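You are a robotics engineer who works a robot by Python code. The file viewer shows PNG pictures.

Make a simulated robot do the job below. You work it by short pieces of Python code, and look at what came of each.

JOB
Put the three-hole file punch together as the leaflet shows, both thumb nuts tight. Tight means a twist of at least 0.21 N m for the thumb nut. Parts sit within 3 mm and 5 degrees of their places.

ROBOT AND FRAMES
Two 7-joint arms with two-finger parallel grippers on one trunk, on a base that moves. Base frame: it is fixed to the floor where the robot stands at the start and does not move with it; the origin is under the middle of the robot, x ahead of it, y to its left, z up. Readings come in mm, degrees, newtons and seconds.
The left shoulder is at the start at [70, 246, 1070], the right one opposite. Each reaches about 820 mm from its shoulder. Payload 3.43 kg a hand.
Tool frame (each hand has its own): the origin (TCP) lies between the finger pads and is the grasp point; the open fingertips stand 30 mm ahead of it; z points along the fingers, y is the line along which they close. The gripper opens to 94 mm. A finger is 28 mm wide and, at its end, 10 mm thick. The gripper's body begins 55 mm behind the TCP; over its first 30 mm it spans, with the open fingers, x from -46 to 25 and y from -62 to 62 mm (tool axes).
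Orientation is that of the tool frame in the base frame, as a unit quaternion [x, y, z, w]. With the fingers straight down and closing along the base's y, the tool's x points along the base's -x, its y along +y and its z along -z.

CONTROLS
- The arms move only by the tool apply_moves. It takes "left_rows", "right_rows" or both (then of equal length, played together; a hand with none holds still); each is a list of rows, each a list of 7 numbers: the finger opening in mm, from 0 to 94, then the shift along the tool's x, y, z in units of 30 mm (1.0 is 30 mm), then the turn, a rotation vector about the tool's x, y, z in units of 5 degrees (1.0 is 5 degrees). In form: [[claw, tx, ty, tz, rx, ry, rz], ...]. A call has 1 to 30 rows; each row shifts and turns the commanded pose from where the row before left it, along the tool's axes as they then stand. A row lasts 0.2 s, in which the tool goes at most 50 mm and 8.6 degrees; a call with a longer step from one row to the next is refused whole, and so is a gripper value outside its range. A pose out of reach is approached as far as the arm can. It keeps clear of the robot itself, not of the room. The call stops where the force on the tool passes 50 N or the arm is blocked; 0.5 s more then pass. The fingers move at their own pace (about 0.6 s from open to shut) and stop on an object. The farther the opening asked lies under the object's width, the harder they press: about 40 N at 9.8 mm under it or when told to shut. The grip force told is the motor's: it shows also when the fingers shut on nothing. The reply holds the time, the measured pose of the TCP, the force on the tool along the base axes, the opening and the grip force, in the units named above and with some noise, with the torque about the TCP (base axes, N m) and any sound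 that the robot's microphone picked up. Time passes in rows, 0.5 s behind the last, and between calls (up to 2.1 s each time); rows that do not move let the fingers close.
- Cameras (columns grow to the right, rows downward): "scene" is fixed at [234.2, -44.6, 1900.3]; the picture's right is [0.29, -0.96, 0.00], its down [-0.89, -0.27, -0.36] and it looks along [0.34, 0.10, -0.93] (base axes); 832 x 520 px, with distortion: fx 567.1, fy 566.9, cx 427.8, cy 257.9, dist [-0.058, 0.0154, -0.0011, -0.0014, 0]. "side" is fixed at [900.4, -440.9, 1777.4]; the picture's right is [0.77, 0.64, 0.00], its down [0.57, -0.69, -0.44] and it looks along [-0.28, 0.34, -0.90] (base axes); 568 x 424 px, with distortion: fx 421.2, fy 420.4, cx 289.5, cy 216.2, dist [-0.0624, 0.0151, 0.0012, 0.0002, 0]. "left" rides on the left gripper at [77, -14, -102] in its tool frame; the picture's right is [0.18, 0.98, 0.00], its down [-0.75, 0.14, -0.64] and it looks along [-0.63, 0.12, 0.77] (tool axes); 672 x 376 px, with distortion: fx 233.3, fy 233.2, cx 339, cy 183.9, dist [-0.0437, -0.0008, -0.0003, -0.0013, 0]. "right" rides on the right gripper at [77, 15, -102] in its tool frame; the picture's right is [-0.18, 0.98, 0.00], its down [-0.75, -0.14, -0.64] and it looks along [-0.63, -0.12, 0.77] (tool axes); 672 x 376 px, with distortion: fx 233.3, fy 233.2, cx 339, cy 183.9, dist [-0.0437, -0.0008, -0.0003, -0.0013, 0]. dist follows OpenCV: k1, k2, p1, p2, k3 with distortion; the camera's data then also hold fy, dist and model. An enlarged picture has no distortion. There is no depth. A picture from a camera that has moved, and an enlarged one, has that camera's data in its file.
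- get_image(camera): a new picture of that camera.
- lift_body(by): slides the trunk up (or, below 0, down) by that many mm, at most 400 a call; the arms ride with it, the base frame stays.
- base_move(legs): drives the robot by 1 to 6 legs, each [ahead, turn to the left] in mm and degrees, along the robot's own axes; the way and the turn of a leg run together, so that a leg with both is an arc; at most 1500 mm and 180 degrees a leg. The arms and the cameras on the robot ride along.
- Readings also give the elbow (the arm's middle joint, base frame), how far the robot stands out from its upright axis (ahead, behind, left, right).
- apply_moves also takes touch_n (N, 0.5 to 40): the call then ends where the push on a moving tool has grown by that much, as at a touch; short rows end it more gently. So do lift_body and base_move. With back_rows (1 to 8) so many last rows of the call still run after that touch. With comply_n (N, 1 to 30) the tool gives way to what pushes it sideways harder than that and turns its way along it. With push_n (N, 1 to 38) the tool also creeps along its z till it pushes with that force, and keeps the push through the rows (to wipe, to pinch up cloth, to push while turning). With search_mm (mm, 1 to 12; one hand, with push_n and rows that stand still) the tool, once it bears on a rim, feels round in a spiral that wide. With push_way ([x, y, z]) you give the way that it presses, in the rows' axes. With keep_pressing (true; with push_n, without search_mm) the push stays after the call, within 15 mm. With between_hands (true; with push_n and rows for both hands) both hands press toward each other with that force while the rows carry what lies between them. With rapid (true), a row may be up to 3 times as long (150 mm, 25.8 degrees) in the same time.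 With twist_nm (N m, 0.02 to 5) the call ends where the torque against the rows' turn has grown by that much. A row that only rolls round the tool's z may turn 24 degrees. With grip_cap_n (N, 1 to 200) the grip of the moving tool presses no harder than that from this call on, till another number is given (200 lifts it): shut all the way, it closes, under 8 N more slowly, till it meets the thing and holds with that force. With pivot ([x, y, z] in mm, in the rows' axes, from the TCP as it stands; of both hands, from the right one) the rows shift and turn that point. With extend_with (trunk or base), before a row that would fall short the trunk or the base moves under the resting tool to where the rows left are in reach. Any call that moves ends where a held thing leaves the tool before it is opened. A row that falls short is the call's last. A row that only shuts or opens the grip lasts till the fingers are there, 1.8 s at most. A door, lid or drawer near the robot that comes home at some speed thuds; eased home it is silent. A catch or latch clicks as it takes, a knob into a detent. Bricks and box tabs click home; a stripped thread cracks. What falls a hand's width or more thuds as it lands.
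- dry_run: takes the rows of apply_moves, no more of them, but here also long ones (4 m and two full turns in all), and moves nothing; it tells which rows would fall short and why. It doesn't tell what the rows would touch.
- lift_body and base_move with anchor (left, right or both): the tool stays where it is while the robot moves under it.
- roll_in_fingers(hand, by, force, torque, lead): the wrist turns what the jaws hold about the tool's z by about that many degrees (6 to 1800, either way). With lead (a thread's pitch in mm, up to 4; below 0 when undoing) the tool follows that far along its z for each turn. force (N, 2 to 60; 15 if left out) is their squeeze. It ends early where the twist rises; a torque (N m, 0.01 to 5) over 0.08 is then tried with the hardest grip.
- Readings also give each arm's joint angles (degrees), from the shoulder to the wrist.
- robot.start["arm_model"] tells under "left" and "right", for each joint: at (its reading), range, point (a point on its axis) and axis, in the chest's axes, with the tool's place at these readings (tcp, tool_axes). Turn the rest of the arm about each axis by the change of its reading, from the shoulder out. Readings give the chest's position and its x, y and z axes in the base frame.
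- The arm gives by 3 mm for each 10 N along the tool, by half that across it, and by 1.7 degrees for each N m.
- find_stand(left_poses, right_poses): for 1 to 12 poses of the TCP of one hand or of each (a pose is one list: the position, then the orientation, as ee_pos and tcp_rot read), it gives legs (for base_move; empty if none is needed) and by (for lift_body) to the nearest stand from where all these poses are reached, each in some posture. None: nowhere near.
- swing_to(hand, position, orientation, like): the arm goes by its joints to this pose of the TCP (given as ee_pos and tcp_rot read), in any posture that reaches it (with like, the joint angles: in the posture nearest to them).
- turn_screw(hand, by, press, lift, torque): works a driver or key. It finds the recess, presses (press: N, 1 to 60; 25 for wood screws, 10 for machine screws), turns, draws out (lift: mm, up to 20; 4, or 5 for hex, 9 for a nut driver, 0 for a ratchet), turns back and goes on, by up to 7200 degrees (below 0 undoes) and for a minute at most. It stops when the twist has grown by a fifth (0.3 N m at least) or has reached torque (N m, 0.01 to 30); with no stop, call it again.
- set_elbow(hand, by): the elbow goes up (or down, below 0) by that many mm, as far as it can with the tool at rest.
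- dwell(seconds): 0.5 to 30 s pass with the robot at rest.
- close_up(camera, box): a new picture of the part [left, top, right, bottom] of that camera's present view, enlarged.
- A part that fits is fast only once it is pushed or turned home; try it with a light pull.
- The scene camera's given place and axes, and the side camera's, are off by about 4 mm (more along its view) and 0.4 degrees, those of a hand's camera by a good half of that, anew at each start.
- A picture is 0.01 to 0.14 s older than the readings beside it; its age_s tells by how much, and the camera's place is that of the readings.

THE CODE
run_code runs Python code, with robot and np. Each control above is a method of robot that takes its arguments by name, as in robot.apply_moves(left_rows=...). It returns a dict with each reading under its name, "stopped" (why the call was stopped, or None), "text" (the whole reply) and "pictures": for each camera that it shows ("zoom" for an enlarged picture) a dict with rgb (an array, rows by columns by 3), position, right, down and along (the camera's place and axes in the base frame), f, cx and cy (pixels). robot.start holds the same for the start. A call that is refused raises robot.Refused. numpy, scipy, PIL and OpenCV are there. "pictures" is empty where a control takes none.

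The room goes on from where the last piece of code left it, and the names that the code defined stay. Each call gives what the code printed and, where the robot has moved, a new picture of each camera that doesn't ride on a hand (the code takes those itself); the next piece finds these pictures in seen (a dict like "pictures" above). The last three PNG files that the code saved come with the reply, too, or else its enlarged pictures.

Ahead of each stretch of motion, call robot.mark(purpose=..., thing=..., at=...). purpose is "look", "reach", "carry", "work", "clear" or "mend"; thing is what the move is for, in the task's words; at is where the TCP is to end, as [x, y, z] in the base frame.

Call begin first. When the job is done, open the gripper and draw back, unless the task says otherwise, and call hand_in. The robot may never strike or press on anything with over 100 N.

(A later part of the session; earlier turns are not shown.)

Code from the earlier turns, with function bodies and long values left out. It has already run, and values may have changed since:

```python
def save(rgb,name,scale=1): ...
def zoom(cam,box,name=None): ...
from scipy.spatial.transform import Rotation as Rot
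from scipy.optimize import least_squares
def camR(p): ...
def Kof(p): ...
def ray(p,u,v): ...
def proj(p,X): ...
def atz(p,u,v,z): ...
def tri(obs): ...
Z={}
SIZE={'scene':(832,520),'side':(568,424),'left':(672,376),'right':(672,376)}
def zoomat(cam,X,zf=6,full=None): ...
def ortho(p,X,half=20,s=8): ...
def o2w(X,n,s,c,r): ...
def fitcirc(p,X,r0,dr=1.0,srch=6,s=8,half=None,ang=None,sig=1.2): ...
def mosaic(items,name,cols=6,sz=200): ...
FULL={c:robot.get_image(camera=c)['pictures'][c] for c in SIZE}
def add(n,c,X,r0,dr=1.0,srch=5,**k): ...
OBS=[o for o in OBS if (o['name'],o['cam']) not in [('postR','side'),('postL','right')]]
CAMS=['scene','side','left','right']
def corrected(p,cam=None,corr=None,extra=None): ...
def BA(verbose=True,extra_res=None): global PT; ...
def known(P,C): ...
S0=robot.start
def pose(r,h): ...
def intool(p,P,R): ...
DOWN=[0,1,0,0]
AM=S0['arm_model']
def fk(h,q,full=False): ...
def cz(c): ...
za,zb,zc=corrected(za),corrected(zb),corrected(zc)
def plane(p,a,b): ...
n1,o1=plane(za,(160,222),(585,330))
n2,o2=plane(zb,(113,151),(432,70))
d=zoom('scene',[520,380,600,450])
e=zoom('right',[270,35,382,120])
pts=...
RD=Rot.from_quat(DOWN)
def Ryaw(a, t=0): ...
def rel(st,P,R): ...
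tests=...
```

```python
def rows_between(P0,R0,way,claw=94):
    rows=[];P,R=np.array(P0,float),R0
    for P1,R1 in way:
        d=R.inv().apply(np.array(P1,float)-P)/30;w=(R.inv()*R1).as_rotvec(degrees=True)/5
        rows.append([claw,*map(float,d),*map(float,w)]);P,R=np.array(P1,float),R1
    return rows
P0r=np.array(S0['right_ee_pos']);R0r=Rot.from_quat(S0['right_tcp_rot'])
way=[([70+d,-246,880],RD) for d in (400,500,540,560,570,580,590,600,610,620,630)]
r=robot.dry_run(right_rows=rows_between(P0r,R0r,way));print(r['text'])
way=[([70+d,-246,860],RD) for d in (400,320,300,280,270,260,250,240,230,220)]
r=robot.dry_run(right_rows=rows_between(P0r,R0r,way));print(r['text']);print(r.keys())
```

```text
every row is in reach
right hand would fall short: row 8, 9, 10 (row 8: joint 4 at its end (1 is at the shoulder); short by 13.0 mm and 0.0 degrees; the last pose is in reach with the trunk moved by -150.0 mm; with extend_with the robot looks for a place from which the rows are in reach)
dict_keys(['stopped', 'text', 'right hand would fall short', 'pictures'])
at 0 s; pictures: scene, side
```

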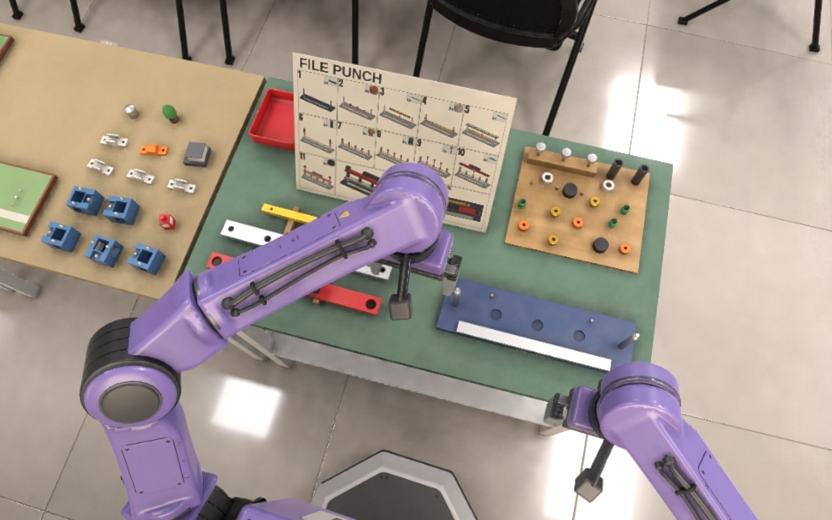

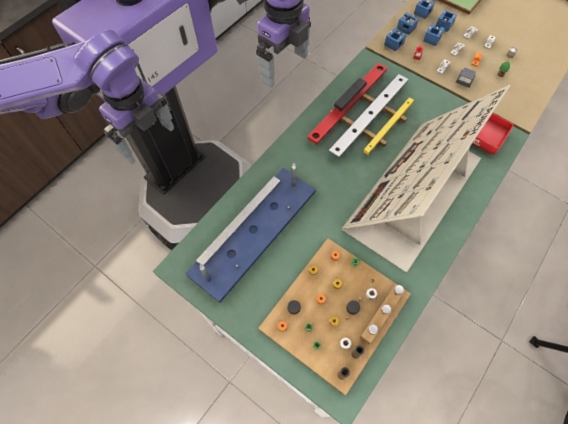

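```python
Z['t1']=zoomat('scene',[890,-130,830],full=FULL['scene']);Z['t2']=zoomat('scene',[890,-260,830],full=FULL['scene']);Z['t3']=zoomat('scene',[775,-130,815],full=FULL['scene'])
a=zoom('scene',[505,135,605,205]);a['cam']='scene';Z['t1']=a
save(a['rgb'],'a.png',1.6)
b=zoom('scene',[565,150,665,240]);b['cam']='scene';Z['t2']=b;save(b['rgb'],'b.png',1.6)
c=zoom('side',[325,150,445,290]);c['cam']='side';Z['t3']=c;save(c['rgb'],'c.png',2)
```

```text
at 0 s; pictures: a.png, b.png, c.png
```

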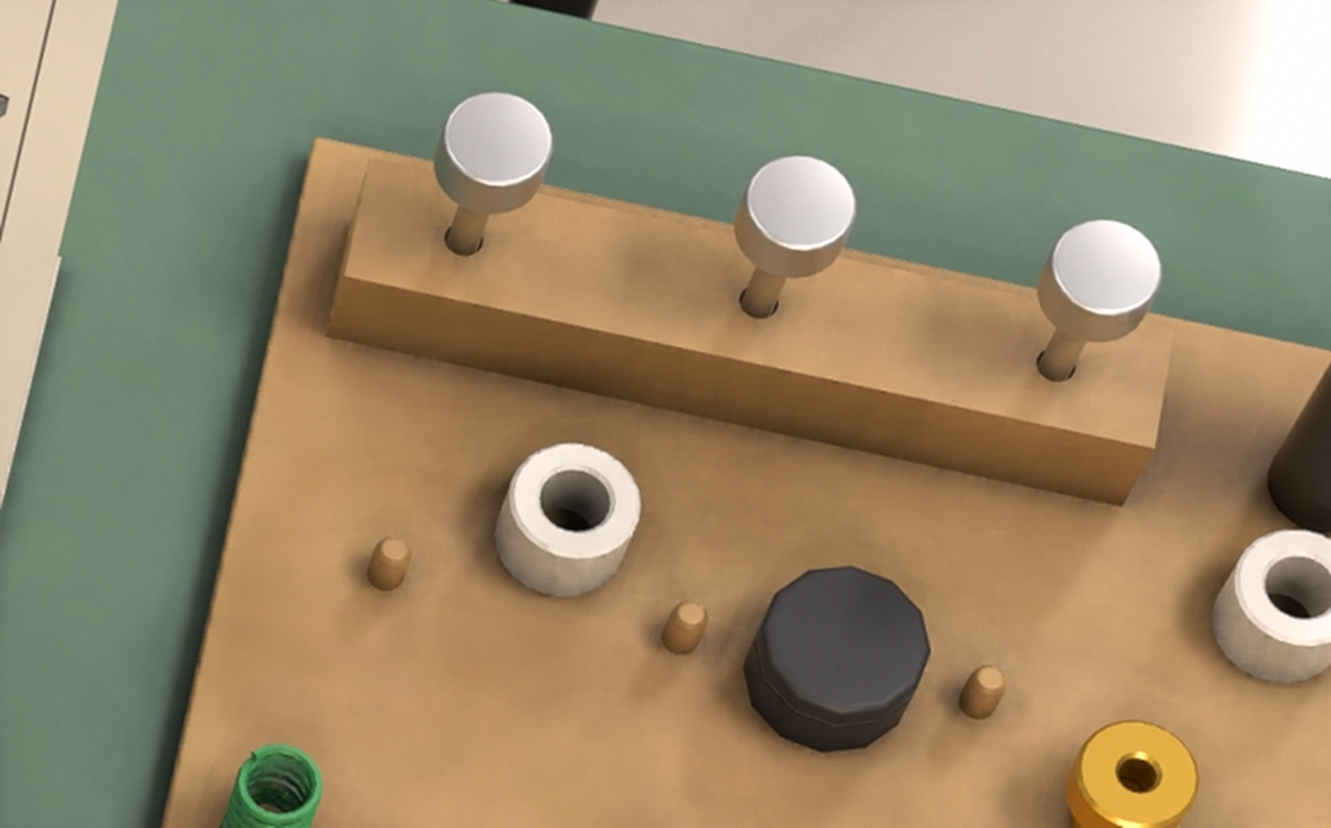

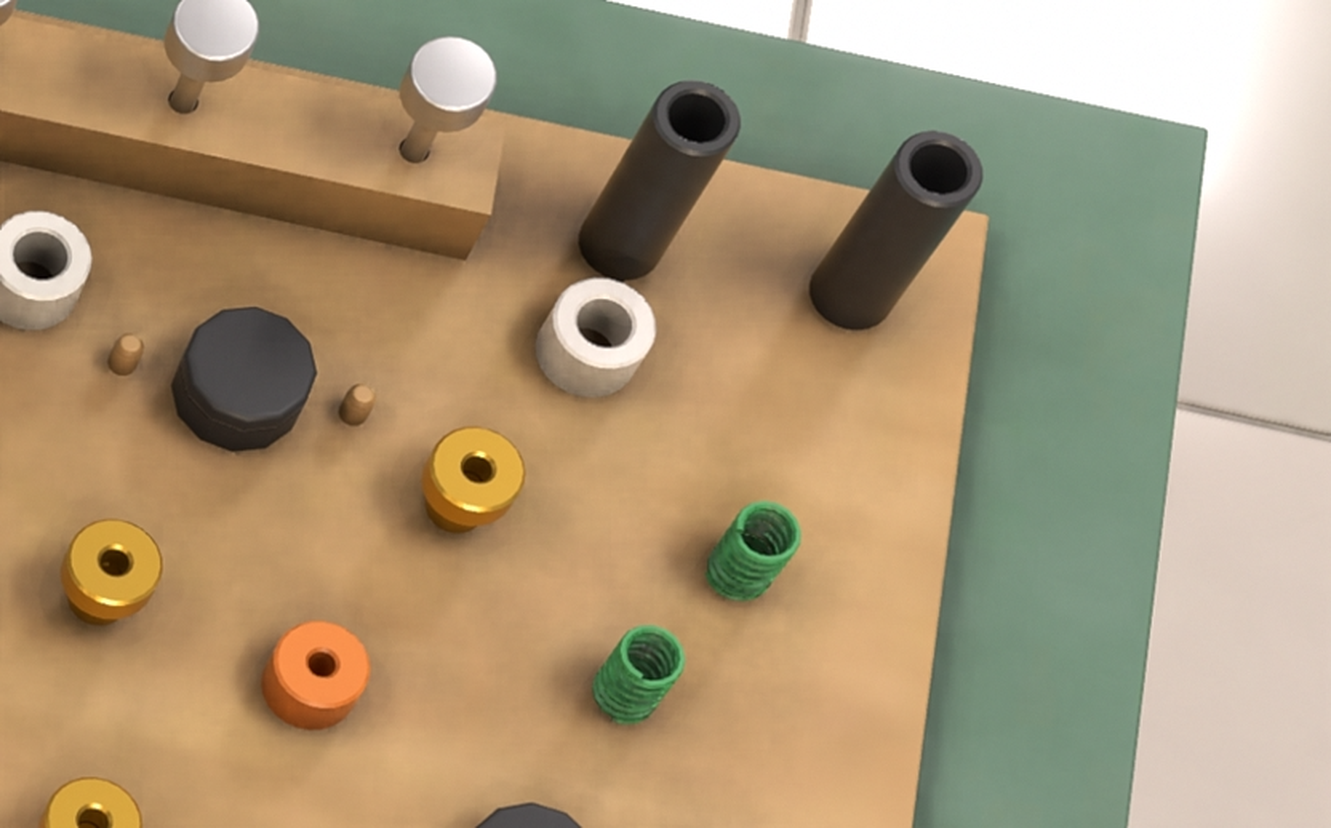

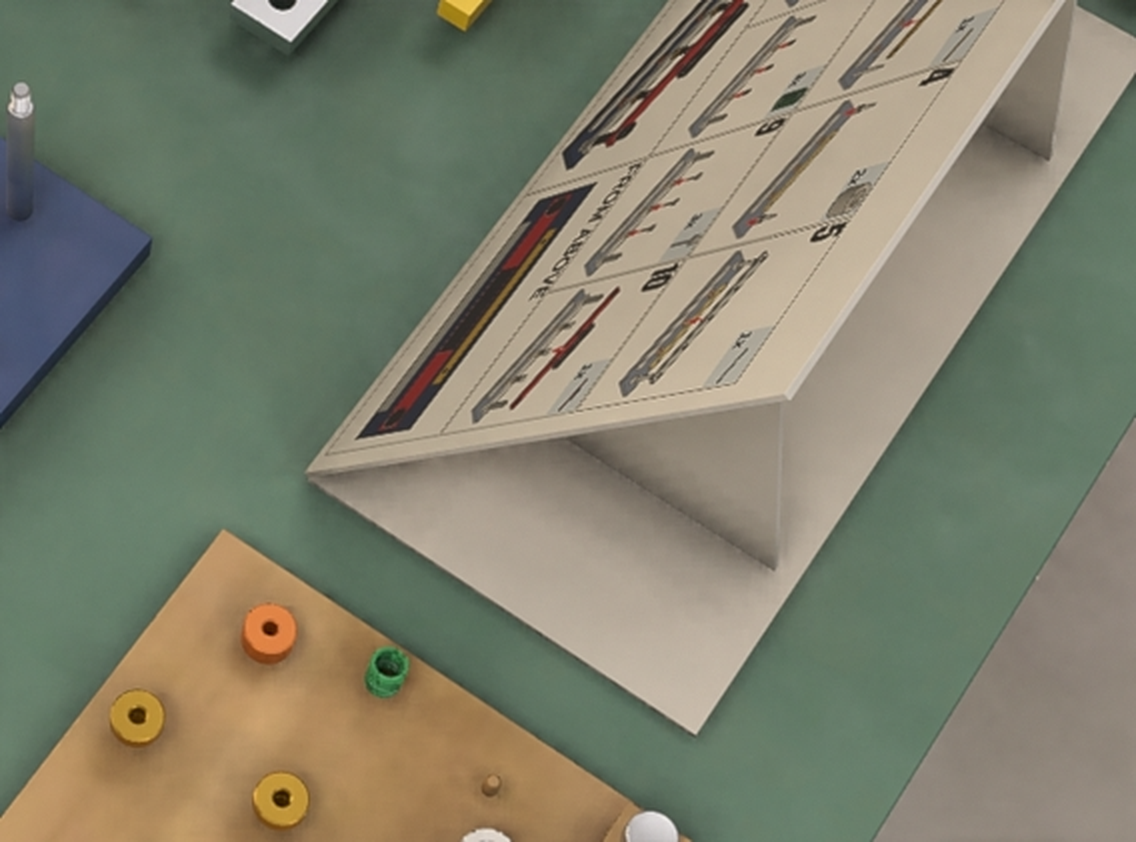

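```python
def C(k,cam): 
    Z[k]['cam']=cam;return corrected(Z[k])
zl=zoom('scene',[285,45,525,240]);zl['cam']='scene';Z['leaf']=zl
t1,t2,t3=C('t1','scene'),C('t2','scene'),C('t3','side');lf=C('leaf','scene');sct,sit=C('sc_tray','scene'),C('si_tray','side')
print('leaf TR',tri([(lf,711,143),(t3,789/2,398/2)]));print('leaf BR',tri([(lf,629,498),(t3,306/2,474/2)]))
print('leaf TL',atz(lf,118,20,1071),'BL',atz(lf,130,383,805),'foot',atz(t3,695/2,735/2,802))
print('board',tri([(sct,154,388),(sit,265,20)]),tri([(sct,613,491),(sit,96,240)]),tri([(sct,657,150),(sit,309,406)]),tri([(sct,226,60),(sit,468,156)]))
for n,a,b in [('spr1',(214,247),(332,75)),('spr2',(530,314),(218.5,237)),('spr3',(573,268),(238,282)),('peg1',(249,180),(374.5,123)),('peg2',(335,198),(344.5,168)),('peg3',(422,217),(313,214))]:
    X,e=tri([(sct,*a),(sit,*b)]);print(n,X,e);PT0=globals().setdefault('PX',{});PX[n]=X
print('block bottom',atz(t1,330/1.6,335/1.6,806.7),atz(t1,1122/1.6,504/1.6,806.7))
for z in(825,827,829): print('block top',z,atz(t1,346/1.6,276/1.6,z),atz(t1,1154/1.6,449/1.6,z),atz(t1,1172/1.6,328/1.6,z),'hole',atz(t1,464/1.6,240/1.6,z),atz(t1,759/1.6,303/1.6,z),atz(t1,1057/1.6,366/1.6,z))
print({k:PT[k] for k in['pin1','pin2','pin3']})
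items=[]
for n in('spr1','spr2','spr3'):
    for c in('scene','side'):
        z=zoomat(c,PX[n],full=FULL[c]);X=atz(z,*proj(corrected(z),PX[n])[0],PX[n][2]);add(n,c,X,7.7,dr=.6,srch=1.5)
mosaic(items,'a.png')
si=cz('side');print('cabinet',atz(si,0,215,0),atz(si,85,135,0));rr=cz('right');print('lectern',atz(rr,143,128,0),atz(rr,108,163,0),atz(rr,45,46,0))
b=C('sc_base','scene');bl=C('l_base','left');bs=C('si_base','side')
print('plate corners',atz(b,24,266,817.6),atz(b,779,252,817.6),atz(bs,468,97,817.6),atz(bs,201,409,817.6),atz(bs,105,333,817.6))
for a,c in [((109,240),(591,203)),((683,391),(165,134)),((100,278),(593,171))]: print('white strip',tri([(b,*a),(bl,*c)]))
```

```text
leaf TR (array([ 871.98,  -11.38, 1063.85]), array([0.19, 0.19]))
leaf BR (array([721.16, -18.89, 805.48]), array([0.17, 0.17]))
leaf TL [ 847.73  403.92 1071.  ] BL [701.97 400.23 805.  ] foot [912.34 -10.12 802.  ]
board (array([710.39, -62.35, 806.89]), array([0.24, 0.24])) (array([ 724.59, -340.58,  807.84]), array([0.09, 0.09])) (array([ 962.22, -329.14,  808.17]), array([0.18, 0.18])) (array([948.79, -50.57, 806.35]), array([0.22, 0.22]))
spr1 [801.54 -75.   829.37] [0.67 0.67]
spr2 [ 813.3  -268.68  828.76] [0.7 0.7]
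spr3 [ 851.65 -288.5   828.29] [0.85 0.85]
peg1 [860.63 -84.82 817.1 ] [0.06 0.06]
peg2 [ 864.03 -139.47  816.54] [0.08 0.08]
peg3 [ 866.66 -194.16  816.71] [0.07 0.07]
block bottom [907.94 -63.04 806.7 ] [ 915.47 -212.16  806.7 ]
block top 825 [909.68 -62.68 825.  ] [ 917.   -212.78  825.  ] [ 943.01 -211.15  825.  ] hole [923.5  -81.87 825.  ] [ 926.17 -137.1   825.  ] [ 928.98 -192.4   825.  ]
block top 827 [908.42 -62.64 827.  ] [ 915.72 -212.47  827.  ] [ 941.69 -210.84  827.  ] hole [922.21 -81.8  827.  ] [ 924.88 -136.93  827.  ] [ 927.68 -192.13  827.  ]
block top 829 [907.16 -62.61 829.  ] [ 914.45 -212.16  829.  ] [ 940.37 -210.53  829.  ] hole [920.92 -81.73 829.  ] [ 923.59 -136.75  829.  ] [ 926.39 -191.85  829.  ]
{'pin1': array([920.73, -81.43, 864.14]), 'pin2': array([ 923.44, -136.32,  864.14]), 'pin3': array([ 926.17, -191.29,  864.14])}
spr1 scene [805.54 -80.89 829.37] 6.85 0.82
spr1 side [798.25 -69.4  829.37] 6.85 0.65
spr2 scene [ 816.44 -275.39  828.76] 6.85 0.83
spr2 side [ 809.13 -263.57  828.76] 7.44 0.69
spr3 scene [ 855.71 -295.78  828.29] 6.85 0.88
spr3 side [ 847.73 -282.98  828.29] 7.41 0.67
cabinet [-745.99 -663.47   -0.  ] [-800.72  -94.09    0.  ]
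lectern [  656.37 -1441.62     0.  ] [  827.59 -1861.21     0.  ] [  156.29 -1648.14     0.  ]
plate corners [492.13  20.83 817.6 ] [ 613.81 -354.23  817.6 ] [603.04  24.29 817.6 ] [ 615.95 -352.19  817.6 ] [ 506.73 -356.94  817.6 ]
white strip (array([516.86, -17.96, 824.03]), array([0.14, 0.14]))
white strip (array([ 526.57, -318.13,  822.82]), array([0.62, 0.62]))
white strip (array([496.89, -18.77, 817.9 ]), array([0.53, 0.53]))
at 0 s; pictures: a.png
```

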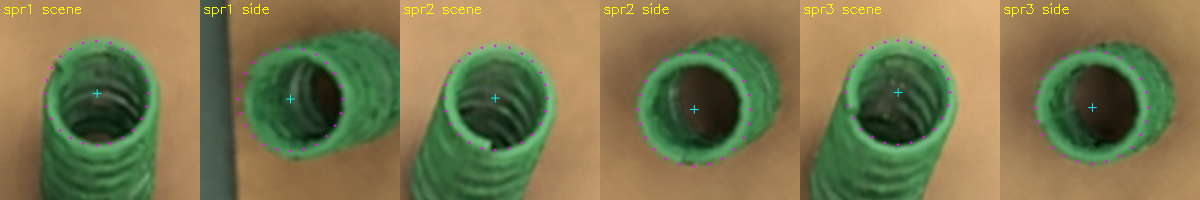

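```python
OBS=[o for o in OBS if not o['name'].startswith('spr')]
st=(150,-35,16,0)
def relway(way):
    out=[]
    for P,R in way:
        v=rel(st,P,R);out.append((v[:3],Rot.from_quat(v[3:])))
    return out
def dr(h,way):
    P0=np.array(S0[h+'_ee_pos']);R0=Rot.from_quat(S0[h+'_tcp_rot'])
    return robot.dry_run(**{h+'_rows':rows_between(P0,R0,relway(way))})['text']
print(dr('right',[([764,-303,900],Ryaw(0)),([764,-303,843],Ryaw(0)),([556,-249,900],Ryaw(0)),([556,-249,849],Ryaw(0)),([793,-199,843],Ryaw(0)),([554,-166,849],Ryaw(0)),([754,-90,843],Ryaw(0)),([551,-83,849],Ryaw(0)),([877,-113,845],Ryaw(25)),([548,-1,980],Ryaw(25)),([548,-1,862],Ryaw(25)),([898,-244,845],Ryaw(0)),([559,-331,980],Ryaw(0)),([559,-331,862],Ryaw(0))]))
print(dr('right',[([922,-246,880],Ryaw(0,14)),([922,-246,930],Ryaw(0,14)),([541,-1,1000],Ryaw(0,14)),([541,-1,920],Ryaw(0,14)),([925,-301,880],Ryaw(0,14)),([559,-338,1000],Ryaw(70,14)),([559,-338,920],Ryaw(70,14)),([801,-75,850],Ryaw(90)),([551,-83,900],Ryaw(90))]))
print(dr('right',[([914,-86,885],Ryaw(35,20)),([914,-86,925],Ryaw(35,20)),([551,-90,970],Ryaw(90,20)),([551,-90,907],Ryaw(90,20)),([916,-136,885],Ryaw(20,18)),([554,-173,970],Ryaw(90,18)),([554,-173,907],Ryaw(90,18)),([919,-191,885],Ryaw(10,16)),([556,-256,970],Ryaw(90,16)),([556,-256,907],Ryaw(90,16)),([863,-167,842],Ryaw(90)),([548,-1,945],Ryaw(90))]))
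for yw in(-88,92):
  print(yw,dr('left',[([635,325,1000],Ryaw(yw)),([635,325,848],Ryaw(yw)),([600,200,980],Ryaw(yw)),([588,-165,980],Ryaw(yw)),([588,-165,853],Ryaw(yw)),([588,-165,980],Ryaw(yw)),([570,324,900],Ryaw(yw)),([570,324,846],Ryaw(yw)),([554,-166,980],Ryaw(yw)),([554,-166,866],Ryaw(yw)),([495,322,950],Ryaw(yw)),([495,322,860],Ryaw(yw)),([554,-166,990],Ryaw(yw))]))
def arcs(L):
    x=y=t=0
    for s,a in L:
        a=np.radians(a)
        if abs(a)<1e-6: x+=s*np.cos(t);y+=s*np.sin(t)
        else: x+=s/a*(np.sin(t+a)-np.sin(t));y-=s/a*(np.cos(t+a)-np.cos(t))
        t+=a
    return x,y,np.degrees(t)
s=least_squares(lambda v:np.array(arcs([[v[0],v[1]],[v[0],16-v[1]]])[:2])-[149,-34],[80,-30]);print(s.x,arcs([[s.x[0],s.x[1]],[s.x[0],16-s.x[1]]]))
```

```text
every row is in reach
every row is in reach
every row is in reach
-88 left hand would fall short: row 4, 5, 6, 7, 9, 10, 11, 13 (row 4: the arm would meet the other arm; short by 105.0 mm and 0.0 degrees; no clear posture reaches the last pose from here; it does with the tool turned by [-7.0, -29.0, 0.0] degrees about the base axes; with extend_with the robot looks for a place from which the rows are in reach)
92 left hand would fall short: row 4, 5, 6, 7, 9, 10, 11, 13 (row 4: the arm would meet the other arm; short by 114.0 mm and 0.0 degrees; no clear posture reaches the last pose from here; it does with the tool turned by [-7.0, -29.0, 0.0] degrees about the base axes; with extend_with the robot looks for a place from which the rows are in reach)
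[ 78.38 -33.64] (np.float64(148.99999999998693), np.float64(-33.999999999965276), np.float64(16.000000000000004))
at 0 s; pictures: scene, side
```

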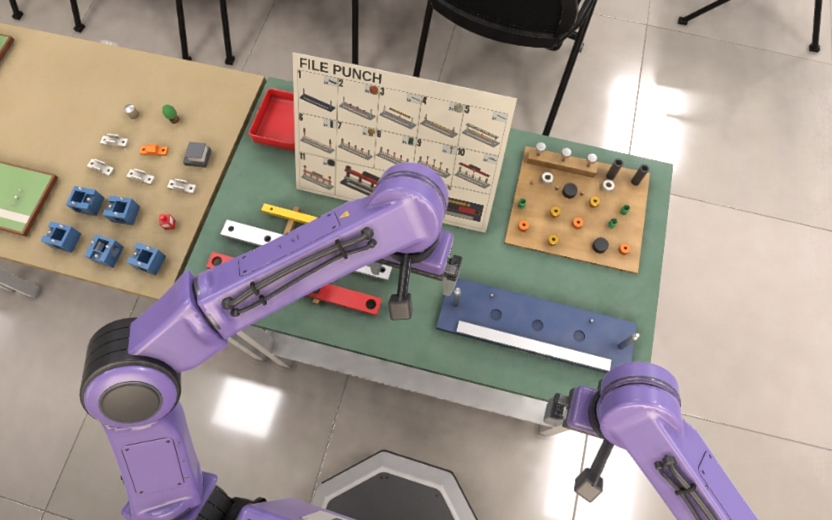

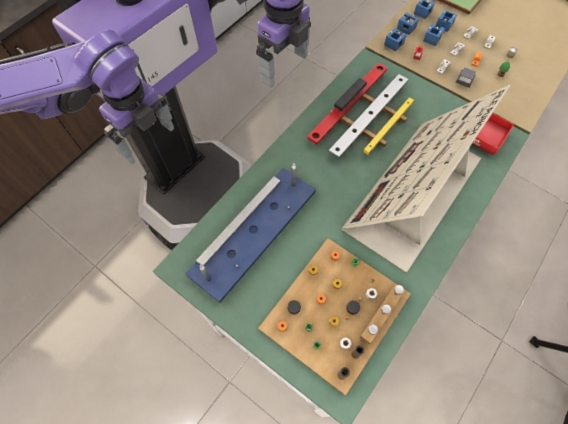

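```python
def dr2(wl,wr):
    k={}
    for h,w in(('left',wl),('right',wr)):
        k[h+'_rows']=rows_between(np.array(S0[h+'_ee_pos']),Rot.from_quat(S0[h+'_tcp_rot']),relway(w))
    return robot.dry_run(**k)['text']
for yw in(-88,):
  wl=[([635,325,1000],Ryaw(yw)),([635,325,848],Ryaw(yw)),([600,200,980],Ryaw(yw)),([588,-165,980],Ryaw(yw)),([588,-165,853],Ryaw(yw)),([588,-165,980],Ryaw(yw)),([570,324,900],Ryaw(yw)),([570,324,846],Ryaw(yw)),([554,-166,980],Ryaw(yw)),([554,-166,866],Ryaw(yw)),([495,322,950],Ryaw(yw)),([495,322,860],Ryaw(yw)),([554,-166,990],Ryaw(yw))]
  for park in [([850,-250,930],Ryaw(0)),([800,-300,950],Ryaw(0)),([760,-350,950],Ryaw(0)),([700,-400,980],Ryaw(0)),([600,-450,980],Ryaw(60))]:
    print(yw,park[0],dr2(wl,[park]*len(wl)))
```

```text
-88 [850, -250, 930] left hand would fall short: row 4, 5, 6, 9, 10, 13 (row 4: the arm would meet the robot's body; short by 39.0 mm and 0.0 degrees; no clear posture reaches the last pose from here; it does with the tool turned by [-7.0, -29.0, 0.0] degrees about the base axes; with extend_with the robot looks for a place from which the rows are in reach)
-88 [800, -300, 950] left hand would fall short: row 4, 5, 6, 9, 10, 13 (row 4: the arm would meet the robot's body; short by 39.0 mm and 0.0 degrees; no clear posture reaches the last pose from here; it does with the tool turned by [-7.0, -29.0, 0.0] degrees about the base axes; with extend_with the robot looks for a place from which the rows are in reach)
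-88 [760, -350, 950] left hand would fall short: row 4, 5, 6, 9, 10, 13 (row 4: the arm would meet the robot's body; short by 39.0 mm and 0.0 degrees; no clear posture reaches the last pose from here; it does with the tool turned by [-7.0, -29.0, 0.0] degrees about the base axes; with extend_with the robot looks for a place from which the rows are in reach)
-88 [700, -400, 980] left hand would fall short: row 4, 5, 6, 9, 10, 13 (row 4: the arm would meet the robot's body; short by 39.0 mm and 0.0 degrees; no clear posture reaches the last pose from here; it does with the tool turned by [-7.0, -29.0, 0.0] degrees about the base axes; with extend_with the robot looks for a place from which the rows are in reach)
-88 [600, -450, 980] left hand would fall short: row 4, 5, 6, 9, 10, 13 (row 4: the arm would meet the robot's body; short by 39.0 mm and 0.0 degrees; no clear posture reaches the last pose from here; it does with the tool turned by [-7.0, -29.0, 0.0] degrees about the base axes; with extend_with the robot looks for a place from which the rows are in reach)
at 0 s; pictures: scene, side
```

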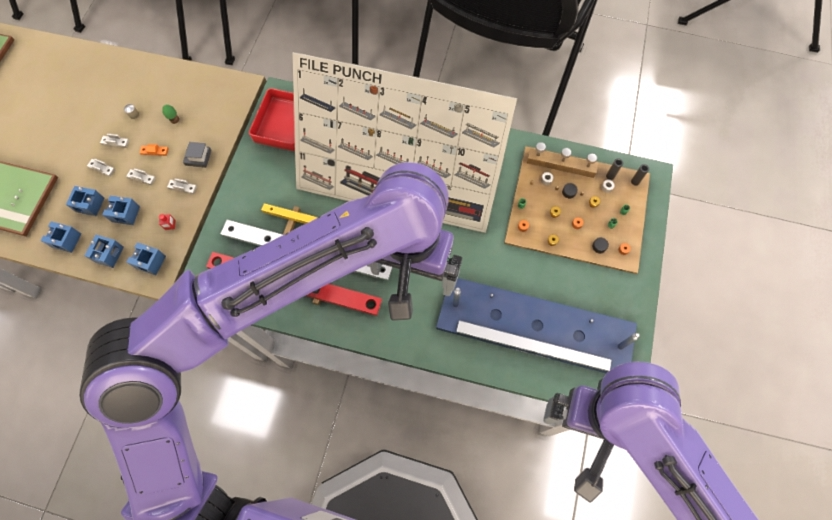

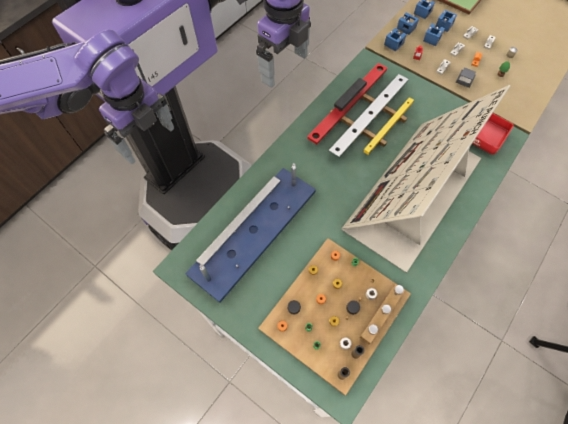

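```python
def IKd(st,P,R,h='right'):
    th=np.radians(st[2]);sg=1 if h=='right' else -1
    S=np.array([st[0]+70*np.cos(th)+sg*246*np.sin(th),st[1]+70*np.sin(th)-sg*246*np.cos(th),1069+st[3]])
    return np.linalg.norm(np.array(P)-190*R.apply([0,0,1])-S)
for st in [(143,45,17.5,0),(143,60,17.5,0),(143,75,17.5,0)]:
  for yw in(92,):
    wr=[([551,-83,950],Ryaw(0)),([600,200,950],Ryaw(yw)),([635,325,920],Ryaw(yw)),([635,325,848],Ryaw(yw)),([600,200,980],Ryaw(yw)),([588,-165,980],Ryaw(yw)),([588,-165,853],Ryaw(yw)),([588,-165,980],Ryaw(yw)),([570,324,930],Ryaw(yw)),([570,324,846],Ryaw(yw)),([554,-166,980],Ryaw(yw)),([554,-166,866],Ryaw(yw)),([495,322,950],Ryaw(yw)),([495,322,860],Ryaw(yw)),([554,-166,990],Ryaw(yw))]
    wl=[([350,560,1100],Ryaw(17.5))]*len(wr)
    print(st,yw,dr2(wl,wr));print([round(IKd(st,*w)) for w in wr])
  print('  far',[round(IKd(st,p,Ryaw(a,t))) for p,a,t in[([877,-113,845],0,0),([898,-244,845],0,0),([863,-167,842],0,0),([851,-288,850],0,0),([922,-246,880],-8,16),([925,-301,880],-12,18),([914,-86,885],30,16),([916,-136,885],0,15),([919,-191,885],0,15),([554,-166,880],0,0),([556,-249,880],0,0),([551,-83,880],0,0)]])
```

```text
(143, 45, 17.5, 0) 92 left hand would fall short: row 1, 2, 3, 4, 5, 6, 7, 8, 9, 10, 11, 12, 13, 14, 15 (row 1: joint 1, 6 at its end (1 is at the shoulder); short by 33.0 mm and 0.0 degrees; another posture of the arm reaches the last pose; with extend_with the robot looks for a place from which the rows are in reach)
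[289, 491, 607, 607, 496, 321, 305, 321, 572, 571, 289, 271, 539, 534, 292]
  far [597, 620, 580, 580, 591, 596, 588, 584, 587, 270, 284, 281]
(143, 60, 17.5, 0) 92 left hand would fall short: row 1, 2, 3, 4, 5, 6, 7, 8, 9, 10, 11, 12, 13, 14, 15 (row 1: joint 1, 6 at its end (1 is at the shoulder); short by 26.0 mm and 0.0 degrees; the last pose is in reach with the trunk moved by 50.0 mm; with extend_with the robot looks for a place from which the rows are in reach)
[285, 480, 595, 594, 485, 321, 306, 321, 559, 558, 289, 271, 525, 521, 292]
  far [596, 622, 581, 584, 593, 599, 586, 583, 587, 271, 289, 276]
(143, 75, 17.5, 0) 92 left hand would fall short: row 1, 2, 3, 4, 5, 6, 7, 8, 9, 10, 11, 12, 13, 14, 15 (row 1: joint 1, 6 at its end (1 is at the shoulder); short by 20.0 mm and 0.0 degrees; the last pose is in reach with the trunk moved by 50.0 mm; with extend_with the robot looks for a place from which the rows are in reach)
[282, 469, 583, 582, 474, 322, 307, 322, 546, 545, 290, 272, 512, 507, 293]
  far [595, 624, 581, 587, 595, 603, 586, 583, 588, 272, 294, 273]
at 0 s; pictures: scene, side
```

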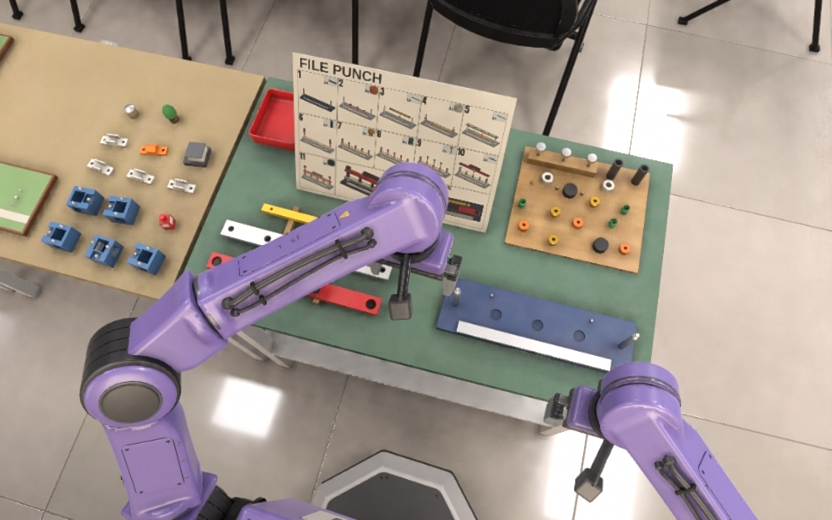

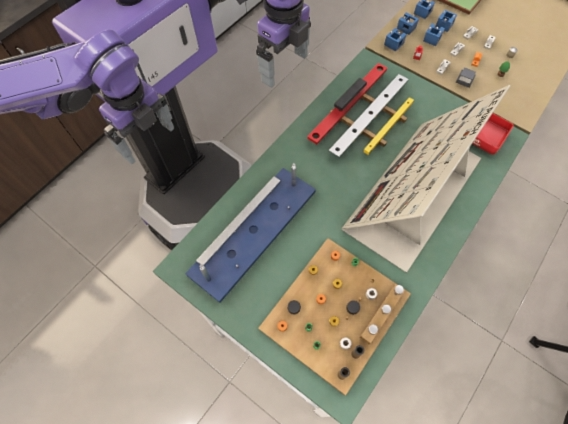

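```python
d['cam']='scene';e['cam']='right' if isinstance(e,dict) else None
```

```text
Traceback (most recent call last):
  File "code24", line 2, in <module>
    d['cam']='scene';e['cam']='right' if isinstance(e,dict) else None
                     ~^^^^^^^
IndexError: only integers, slices (`:`), ellipsis (`...`), numpy.newaxis (`None`) and integer or boolean arrays are valid indices
at 0 s; pictures: none, as the robot has not moved
```

```python
zd=zoom('scene',[520,380,600,450]);zd['cam']='scene';ze=zoom('right',[270,35,382,120]);ze['cam']='right'
X,err=tri([(corrected(zd),380,347),(corrected(ze),281,101)]);print(X,err)
n1,o1=plane(za,(160,222),(585,330));n2,o2=plane(zb,(113,151),(432,70))
for y in(-340,0,100,400):
    print(y,[(n@o-n[1]*y-n[2]*X[2])/n[0] for n,o in((n1,o1),(n2,o2))])
zf=zoom('scene',[240,310,400,400],'a.png');zf['cam']='scene';zg=zoom('right',[450,0,600,70],'b.png');zg['cam']='right'
st=(143,60,17.5,0)
def unrel(st,p): return Rot.from_euler('z',st[2],degrees=True).apply(p)+[st[0],st[1],0]
wr=[([551,-83,950],Ryaw(0)),([600,200,950],Ryaw(92)),([635,325,920],Ryaw(92)),([635,325,848],Ryaw(92)),([570,324,930],Ryaw(92)),([570,324,846],Ryaw(92)),([495,322,950],Ryaw(92)),([495,322,860],Ryaw(92))]
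for p in([400,330,1150],[380,380,1150],[360,400,1130],[400,400,1170]):
    print(p,unrel(st,p),dr2([(unrel(st,p),Ryaw(17.5))]*len(wr),wr))
```

```text
[ 444.28 -341.43  275.68] [1.44 1.44]
-340 [np.float64(445.197543817415), np.float64(440.02599717630386)]
0 [np.float64(427.6807077480819), np.float64(427.55701322142284)]
100 [np.float64(422.5286971394545), np.float64(423.88966499939903)]
400 [np.float64(407.0726653135724), np.float64(412.88762033332756)]
[400, 330, 1150] [ 425.25  495.01 1150.  ] every row is in reach
[380, 380, 1150] [ 391.14  536.68 1150.  ] every row is in reach
[360, 400, 1130] [ 366.06  549.74 1130.  ] left hand would fall short: row 1, 2, 3, 4, 5, 6, 7, 8 (row 1: joint 1, 6 at its end (1 is at the shoulder); short by 11.0 mm and 0.0 degrees; another posture of the arm reaches the last pose; with extend_with the robot looks for a place from which the rows are in reach)
[400, 400, 1170] [ 404.2   561.77 1170.  ] every row is in reach
at 0 s; pictures: scene, side, a.png, b.png
```

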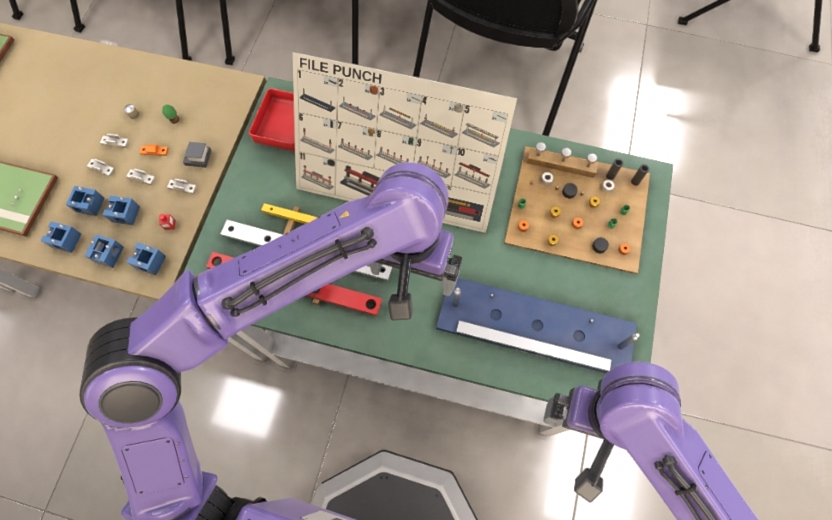

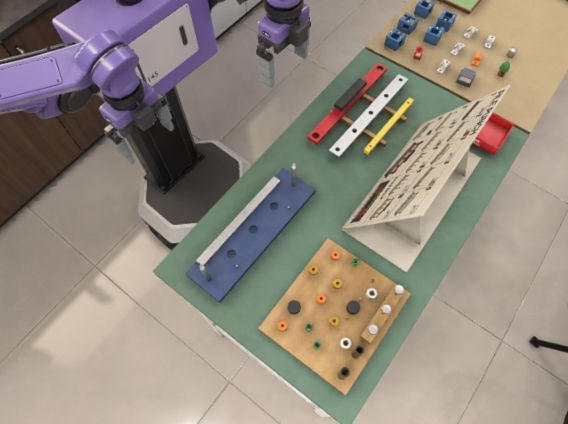

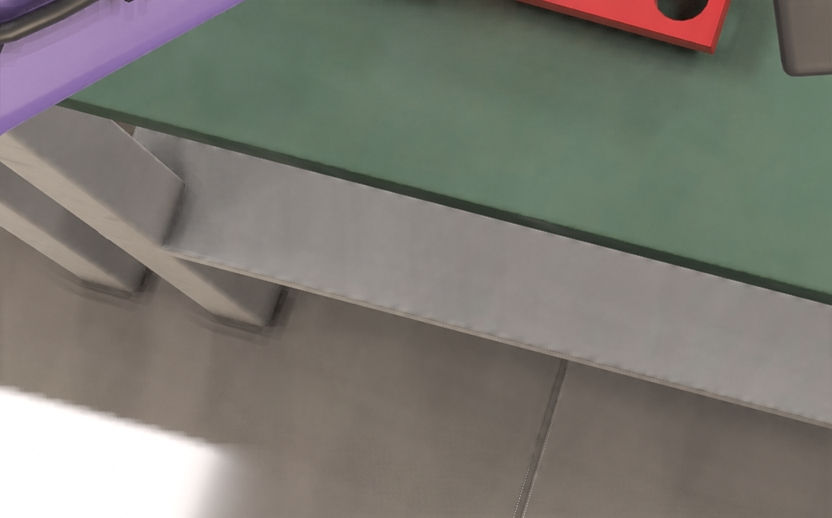

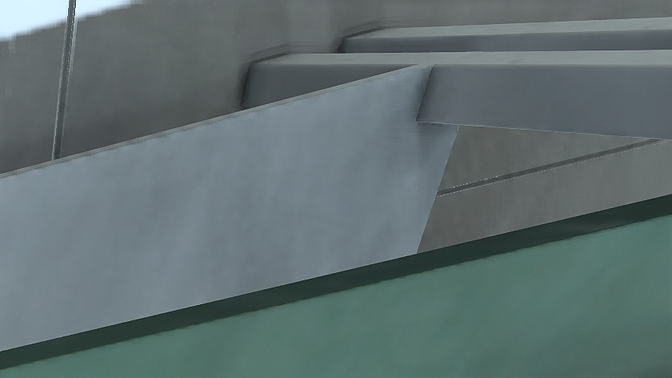

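```python
from scipy.spatial.transform import Slerp
LAST={'r':S0};CMD={};GRIP={'left':94,'right':94};LOG=[]
def meas(h='right',r=None):
    r=r or LAST['r'];return np.array(r[h+'_ee_pos'],float),Rot.from_quat(r[h+'_tcp_rot'])
def note(r,h='right',show=True):
    LAST['r']=r;LOG.append({k:v for k,v in r.items() if k!='pictures'})
    if show:
        P,R=meas(h);s=f"t={r['time']} {h} P={P} w={r[h+'_width']} g={r[h+'_grip_force']} F={r[h+'_force']} T={r[h+'_ft_torque']} q={r[h+'_joint angles']} stopped={r['stopped']}"
        if h in CMD: s+=f" dP={P-CMD[h][0]} dR={(R*CMD[h][1].inv()).as_rotvec(degrees=True)}"
        print(s)
        std=('time','left_','right_','trunk','robot x','stands out','chest')
        ex=[l for l in r['text'].split('\n') if not l.startswith(std) or 'mean' in l]
        if ex: print('   |',' | '.join(ex))
    return r
s=least_squares(lambda v:np.array(arcs([[v[0],v[1]],[v[0],19-v[1]]])[:2])-[138,52],[80,30]);L=[[float(s.x[0]),float(s.x[1])],[float(s.x[0]),float(19-s.x[1])]];print(L)
robot.mark(purpose='reach',thing='orange dies on the board (stand within reach of all parts)',at=[549,-52,1113])
r=note(robot.base_move(legs=L));print(r['text'])
```

```text
[[74.54172091955579, 31.742754996046706], [74.54172091955579, -12.742754996046706]]
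t=3.1 right P=[ 549.4  -47.4 1113.3] w=93.9 g=0.1 F=[0.0, -0.4, -0.6] T=[-0.06, 0.05, 0.03] q=[168.7, 55.3, 46.0, 119.4, -4.7, -118.8, 90.1] stopped=None
time: 3.1
left_ee_pos: [566.3, 265.4, 1169.9]
left_tcp_rot: [-0.172, 0.985, -0.001, 0.001]
left_force: [0.1, -0.3, -0.1]
left_ft_torque: [-0.01, -0.03, 0.02]
left_width: 94.2
left_grip_force: 0.1
left_joint angles: [148.8, 11.8, 55.1, 74.2, 7.0, -116.2, 84.8]
left_elbow: [261.3, 395.3, 1306.5]
right_ee_pos: [549.4, -47.4, 1113.3]
right_tcp_rot: [-0.173, 0.985, 0.002, 0.0]
right_force: [0.0, -0.4, -0.6]
right_ft_torque: [-0.06, 0.05, 0.03]
right_width: 93.9
right_grip_force: 0.1
right_joint angles: [168.7, 55.3, 46.0, 119.4, -4.7, -118.8, 90.1]
right_elbow: [415.9, -347.9, 1244.7]
trunk travel left (down, up): [-650.0, 190.0]
robot x, y, heading: [133.6, 54.1, 19.8]
stands out: [530.0, 272.0, 359.0, 551.0]
chest position: [137.0, 52.1, 1071.1]
chest axes: [[0.9408, 0.339, -0.0008], [-0.339, 0.9408, 0.0008], [0.001, -0.0005, 1.0]]
at 3 s; pictures: scene, side
```

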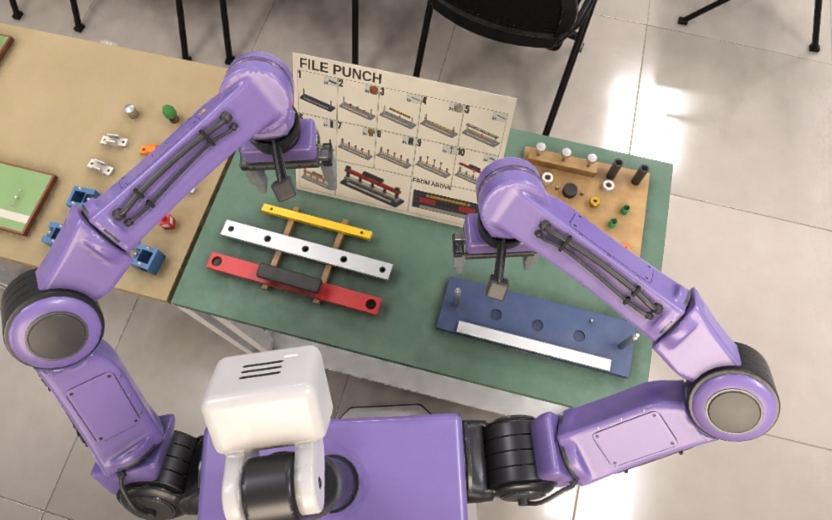

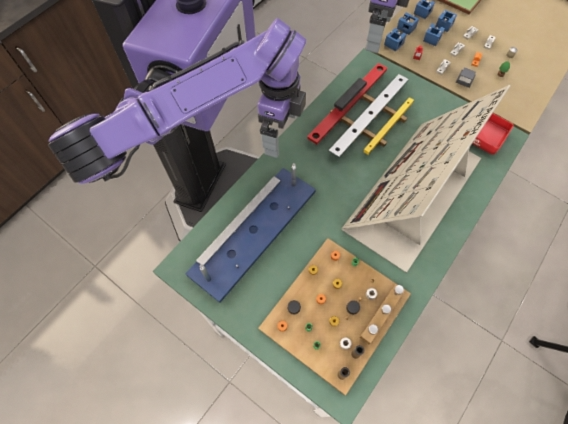

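```python
RAD={'recL':11.4,'recM':11.4,'recR':11.4,'postL':3,'postR':3,'pinL':2,'pinR':2,'redL':10.5,'redR':10.5,'whL':6.35,'whR':6.35,'wh1':7.25,'wh2':7.25,'wh3':7.25,'yeL':3.3,'yeR':3.3}
def snap(cam):
    p=robot.get_image(camera=cam)['pictures'][cam];p['cam']=cam;FULL[cam]=p;return p
def raw_guess(z,X):
    return atz(z,*proj(corrected(z),X)[0],X[2])
def look(cam,X,r0,dr=0.3,srch=2.5,zf=6,name='',**k):
    "circle fit in the corrected camera; returns dict with W in world"
    X=np.array(X,float);full=corrected(FULL[cam],cam)
    z=zoomat(cam,X,zf=zf,full=full);f=fitcirc(corrected(z),X,r0,dr=dr,srch=srch,**k)
    f['p']={a:b for a,b in z.items() if a!='rgb'};f['cam']=cam;f['name']=name;f['z']=z;items.append((name+' '+cam,f['vis']));return f
def visible(cam,X,m=8):
    p=corrected(FULL[cam],cam)
    if (np.array(X)-p['position'])@p['along']<30: return False
    u,v=proj(p,X)[0];W,H=SIZE[cam];return m<u<W-m and m<v<H-m
def addobs(cam,names,**k):
    out=[]
    for n in names:
        if not visible(cam,PT[n]): print(n,'not in view');continue
        f=look(cam,PT[n],RAD[n],dr=0,name=n,**k);f.pop('z');out.append(f);print(n,cam,'d=',f['W']-PT[n],'score',round(f['score'],2))
    return out
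for c in CAMS: snap(c)
save(np.vstack([FULL['left']['rgb'],FULL['right']['rgb']]),'b.png',1.5)
items=[]
new=addobs('right',['recL','recM','recR','postL','postR','pinL','pinR','whR','redR','wh3','yeR'])+addobs('left',['redL','redR','whL','whR','wh1','wh2','wh3','yeL','yeR','recL','postL','pinL'])+addobs('scene',['wh2','wh3','yeR'])
mosaic(items,'a.png',cols=8,sz=160)
zoom('scene',[330,155,490,235],'c.png')
for h in('left','right'):
    q=intool(FULL[h],meas(h)[0],meas(h)[1].as_matrix());print(h,q['position'],q['right']*100,q['down']*100,q['along']*100)
```

```text
recL right d= [0.59 1.59 0.  ] score 0.96
recM right d= [0.59 1.38 0.  ] score 0.82
recR right d= [0.53 1.41 0.  ] score 0.83
postL right d= [0.41 1.59 0.  ] score 0.98
postR right d= [0.44 1.75 0.  ] score 1.24
pinL right d= [0.53 1.53 0.  ] score 1.34
pinR right d= [0.44 1.78 0.  ] score 1.1
whR right d= [0.5  1.88 0.  ] score 1.37
redR right d= [0.47 1.66 0.  ] score 0.98
wh3 right d= [0.53 1.94 0.  ] score 1.37
yeR right d= [0.72 2.06 0.  ] score 1.21
redL left d= [0.91 0.72 0.  ] score 0.95
redR not in view
whL left d= [1.09 0.38 0.  ] score 1.36
whR left d= [-0.06 -0.59  0.  ] score 1.5
wh1 left d= [0.91 0.19 0.  ] score 1.45
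wh2 left d= [0.62 0.09 0.  ] score 1.48
wh3 left d= [ 0.38 -0.38  0.  ] score 1.59
yeL left d= [0.97 0.12 0.  ] score 1.18
yeR left d= [ 0.38 -0.41  0.  ] score 1.08
recL not in view
postL not in view
pinL not in view
wh2 scene d= [-0.03  0.    0.  ] score 1.52
wh3 scene d= [0.12 0.06 0.  ] score 1.57
yeR scene d= [0.03 0.06 0.  ] score 1.18
left [  77.36  -14.51 -102.39] [18.24 98.32 -0.32] [-75.44  13.78 -64.18] [-63.05  11.95  76.7 ]
right [  76.18   15.7  -101.19] [-18.52  98.27   0.17] [-75.31 -14.08 -64.25] [-63.12 -12.02  76.63]
at 3 s; pictures: b.png, a.png, c.png
```

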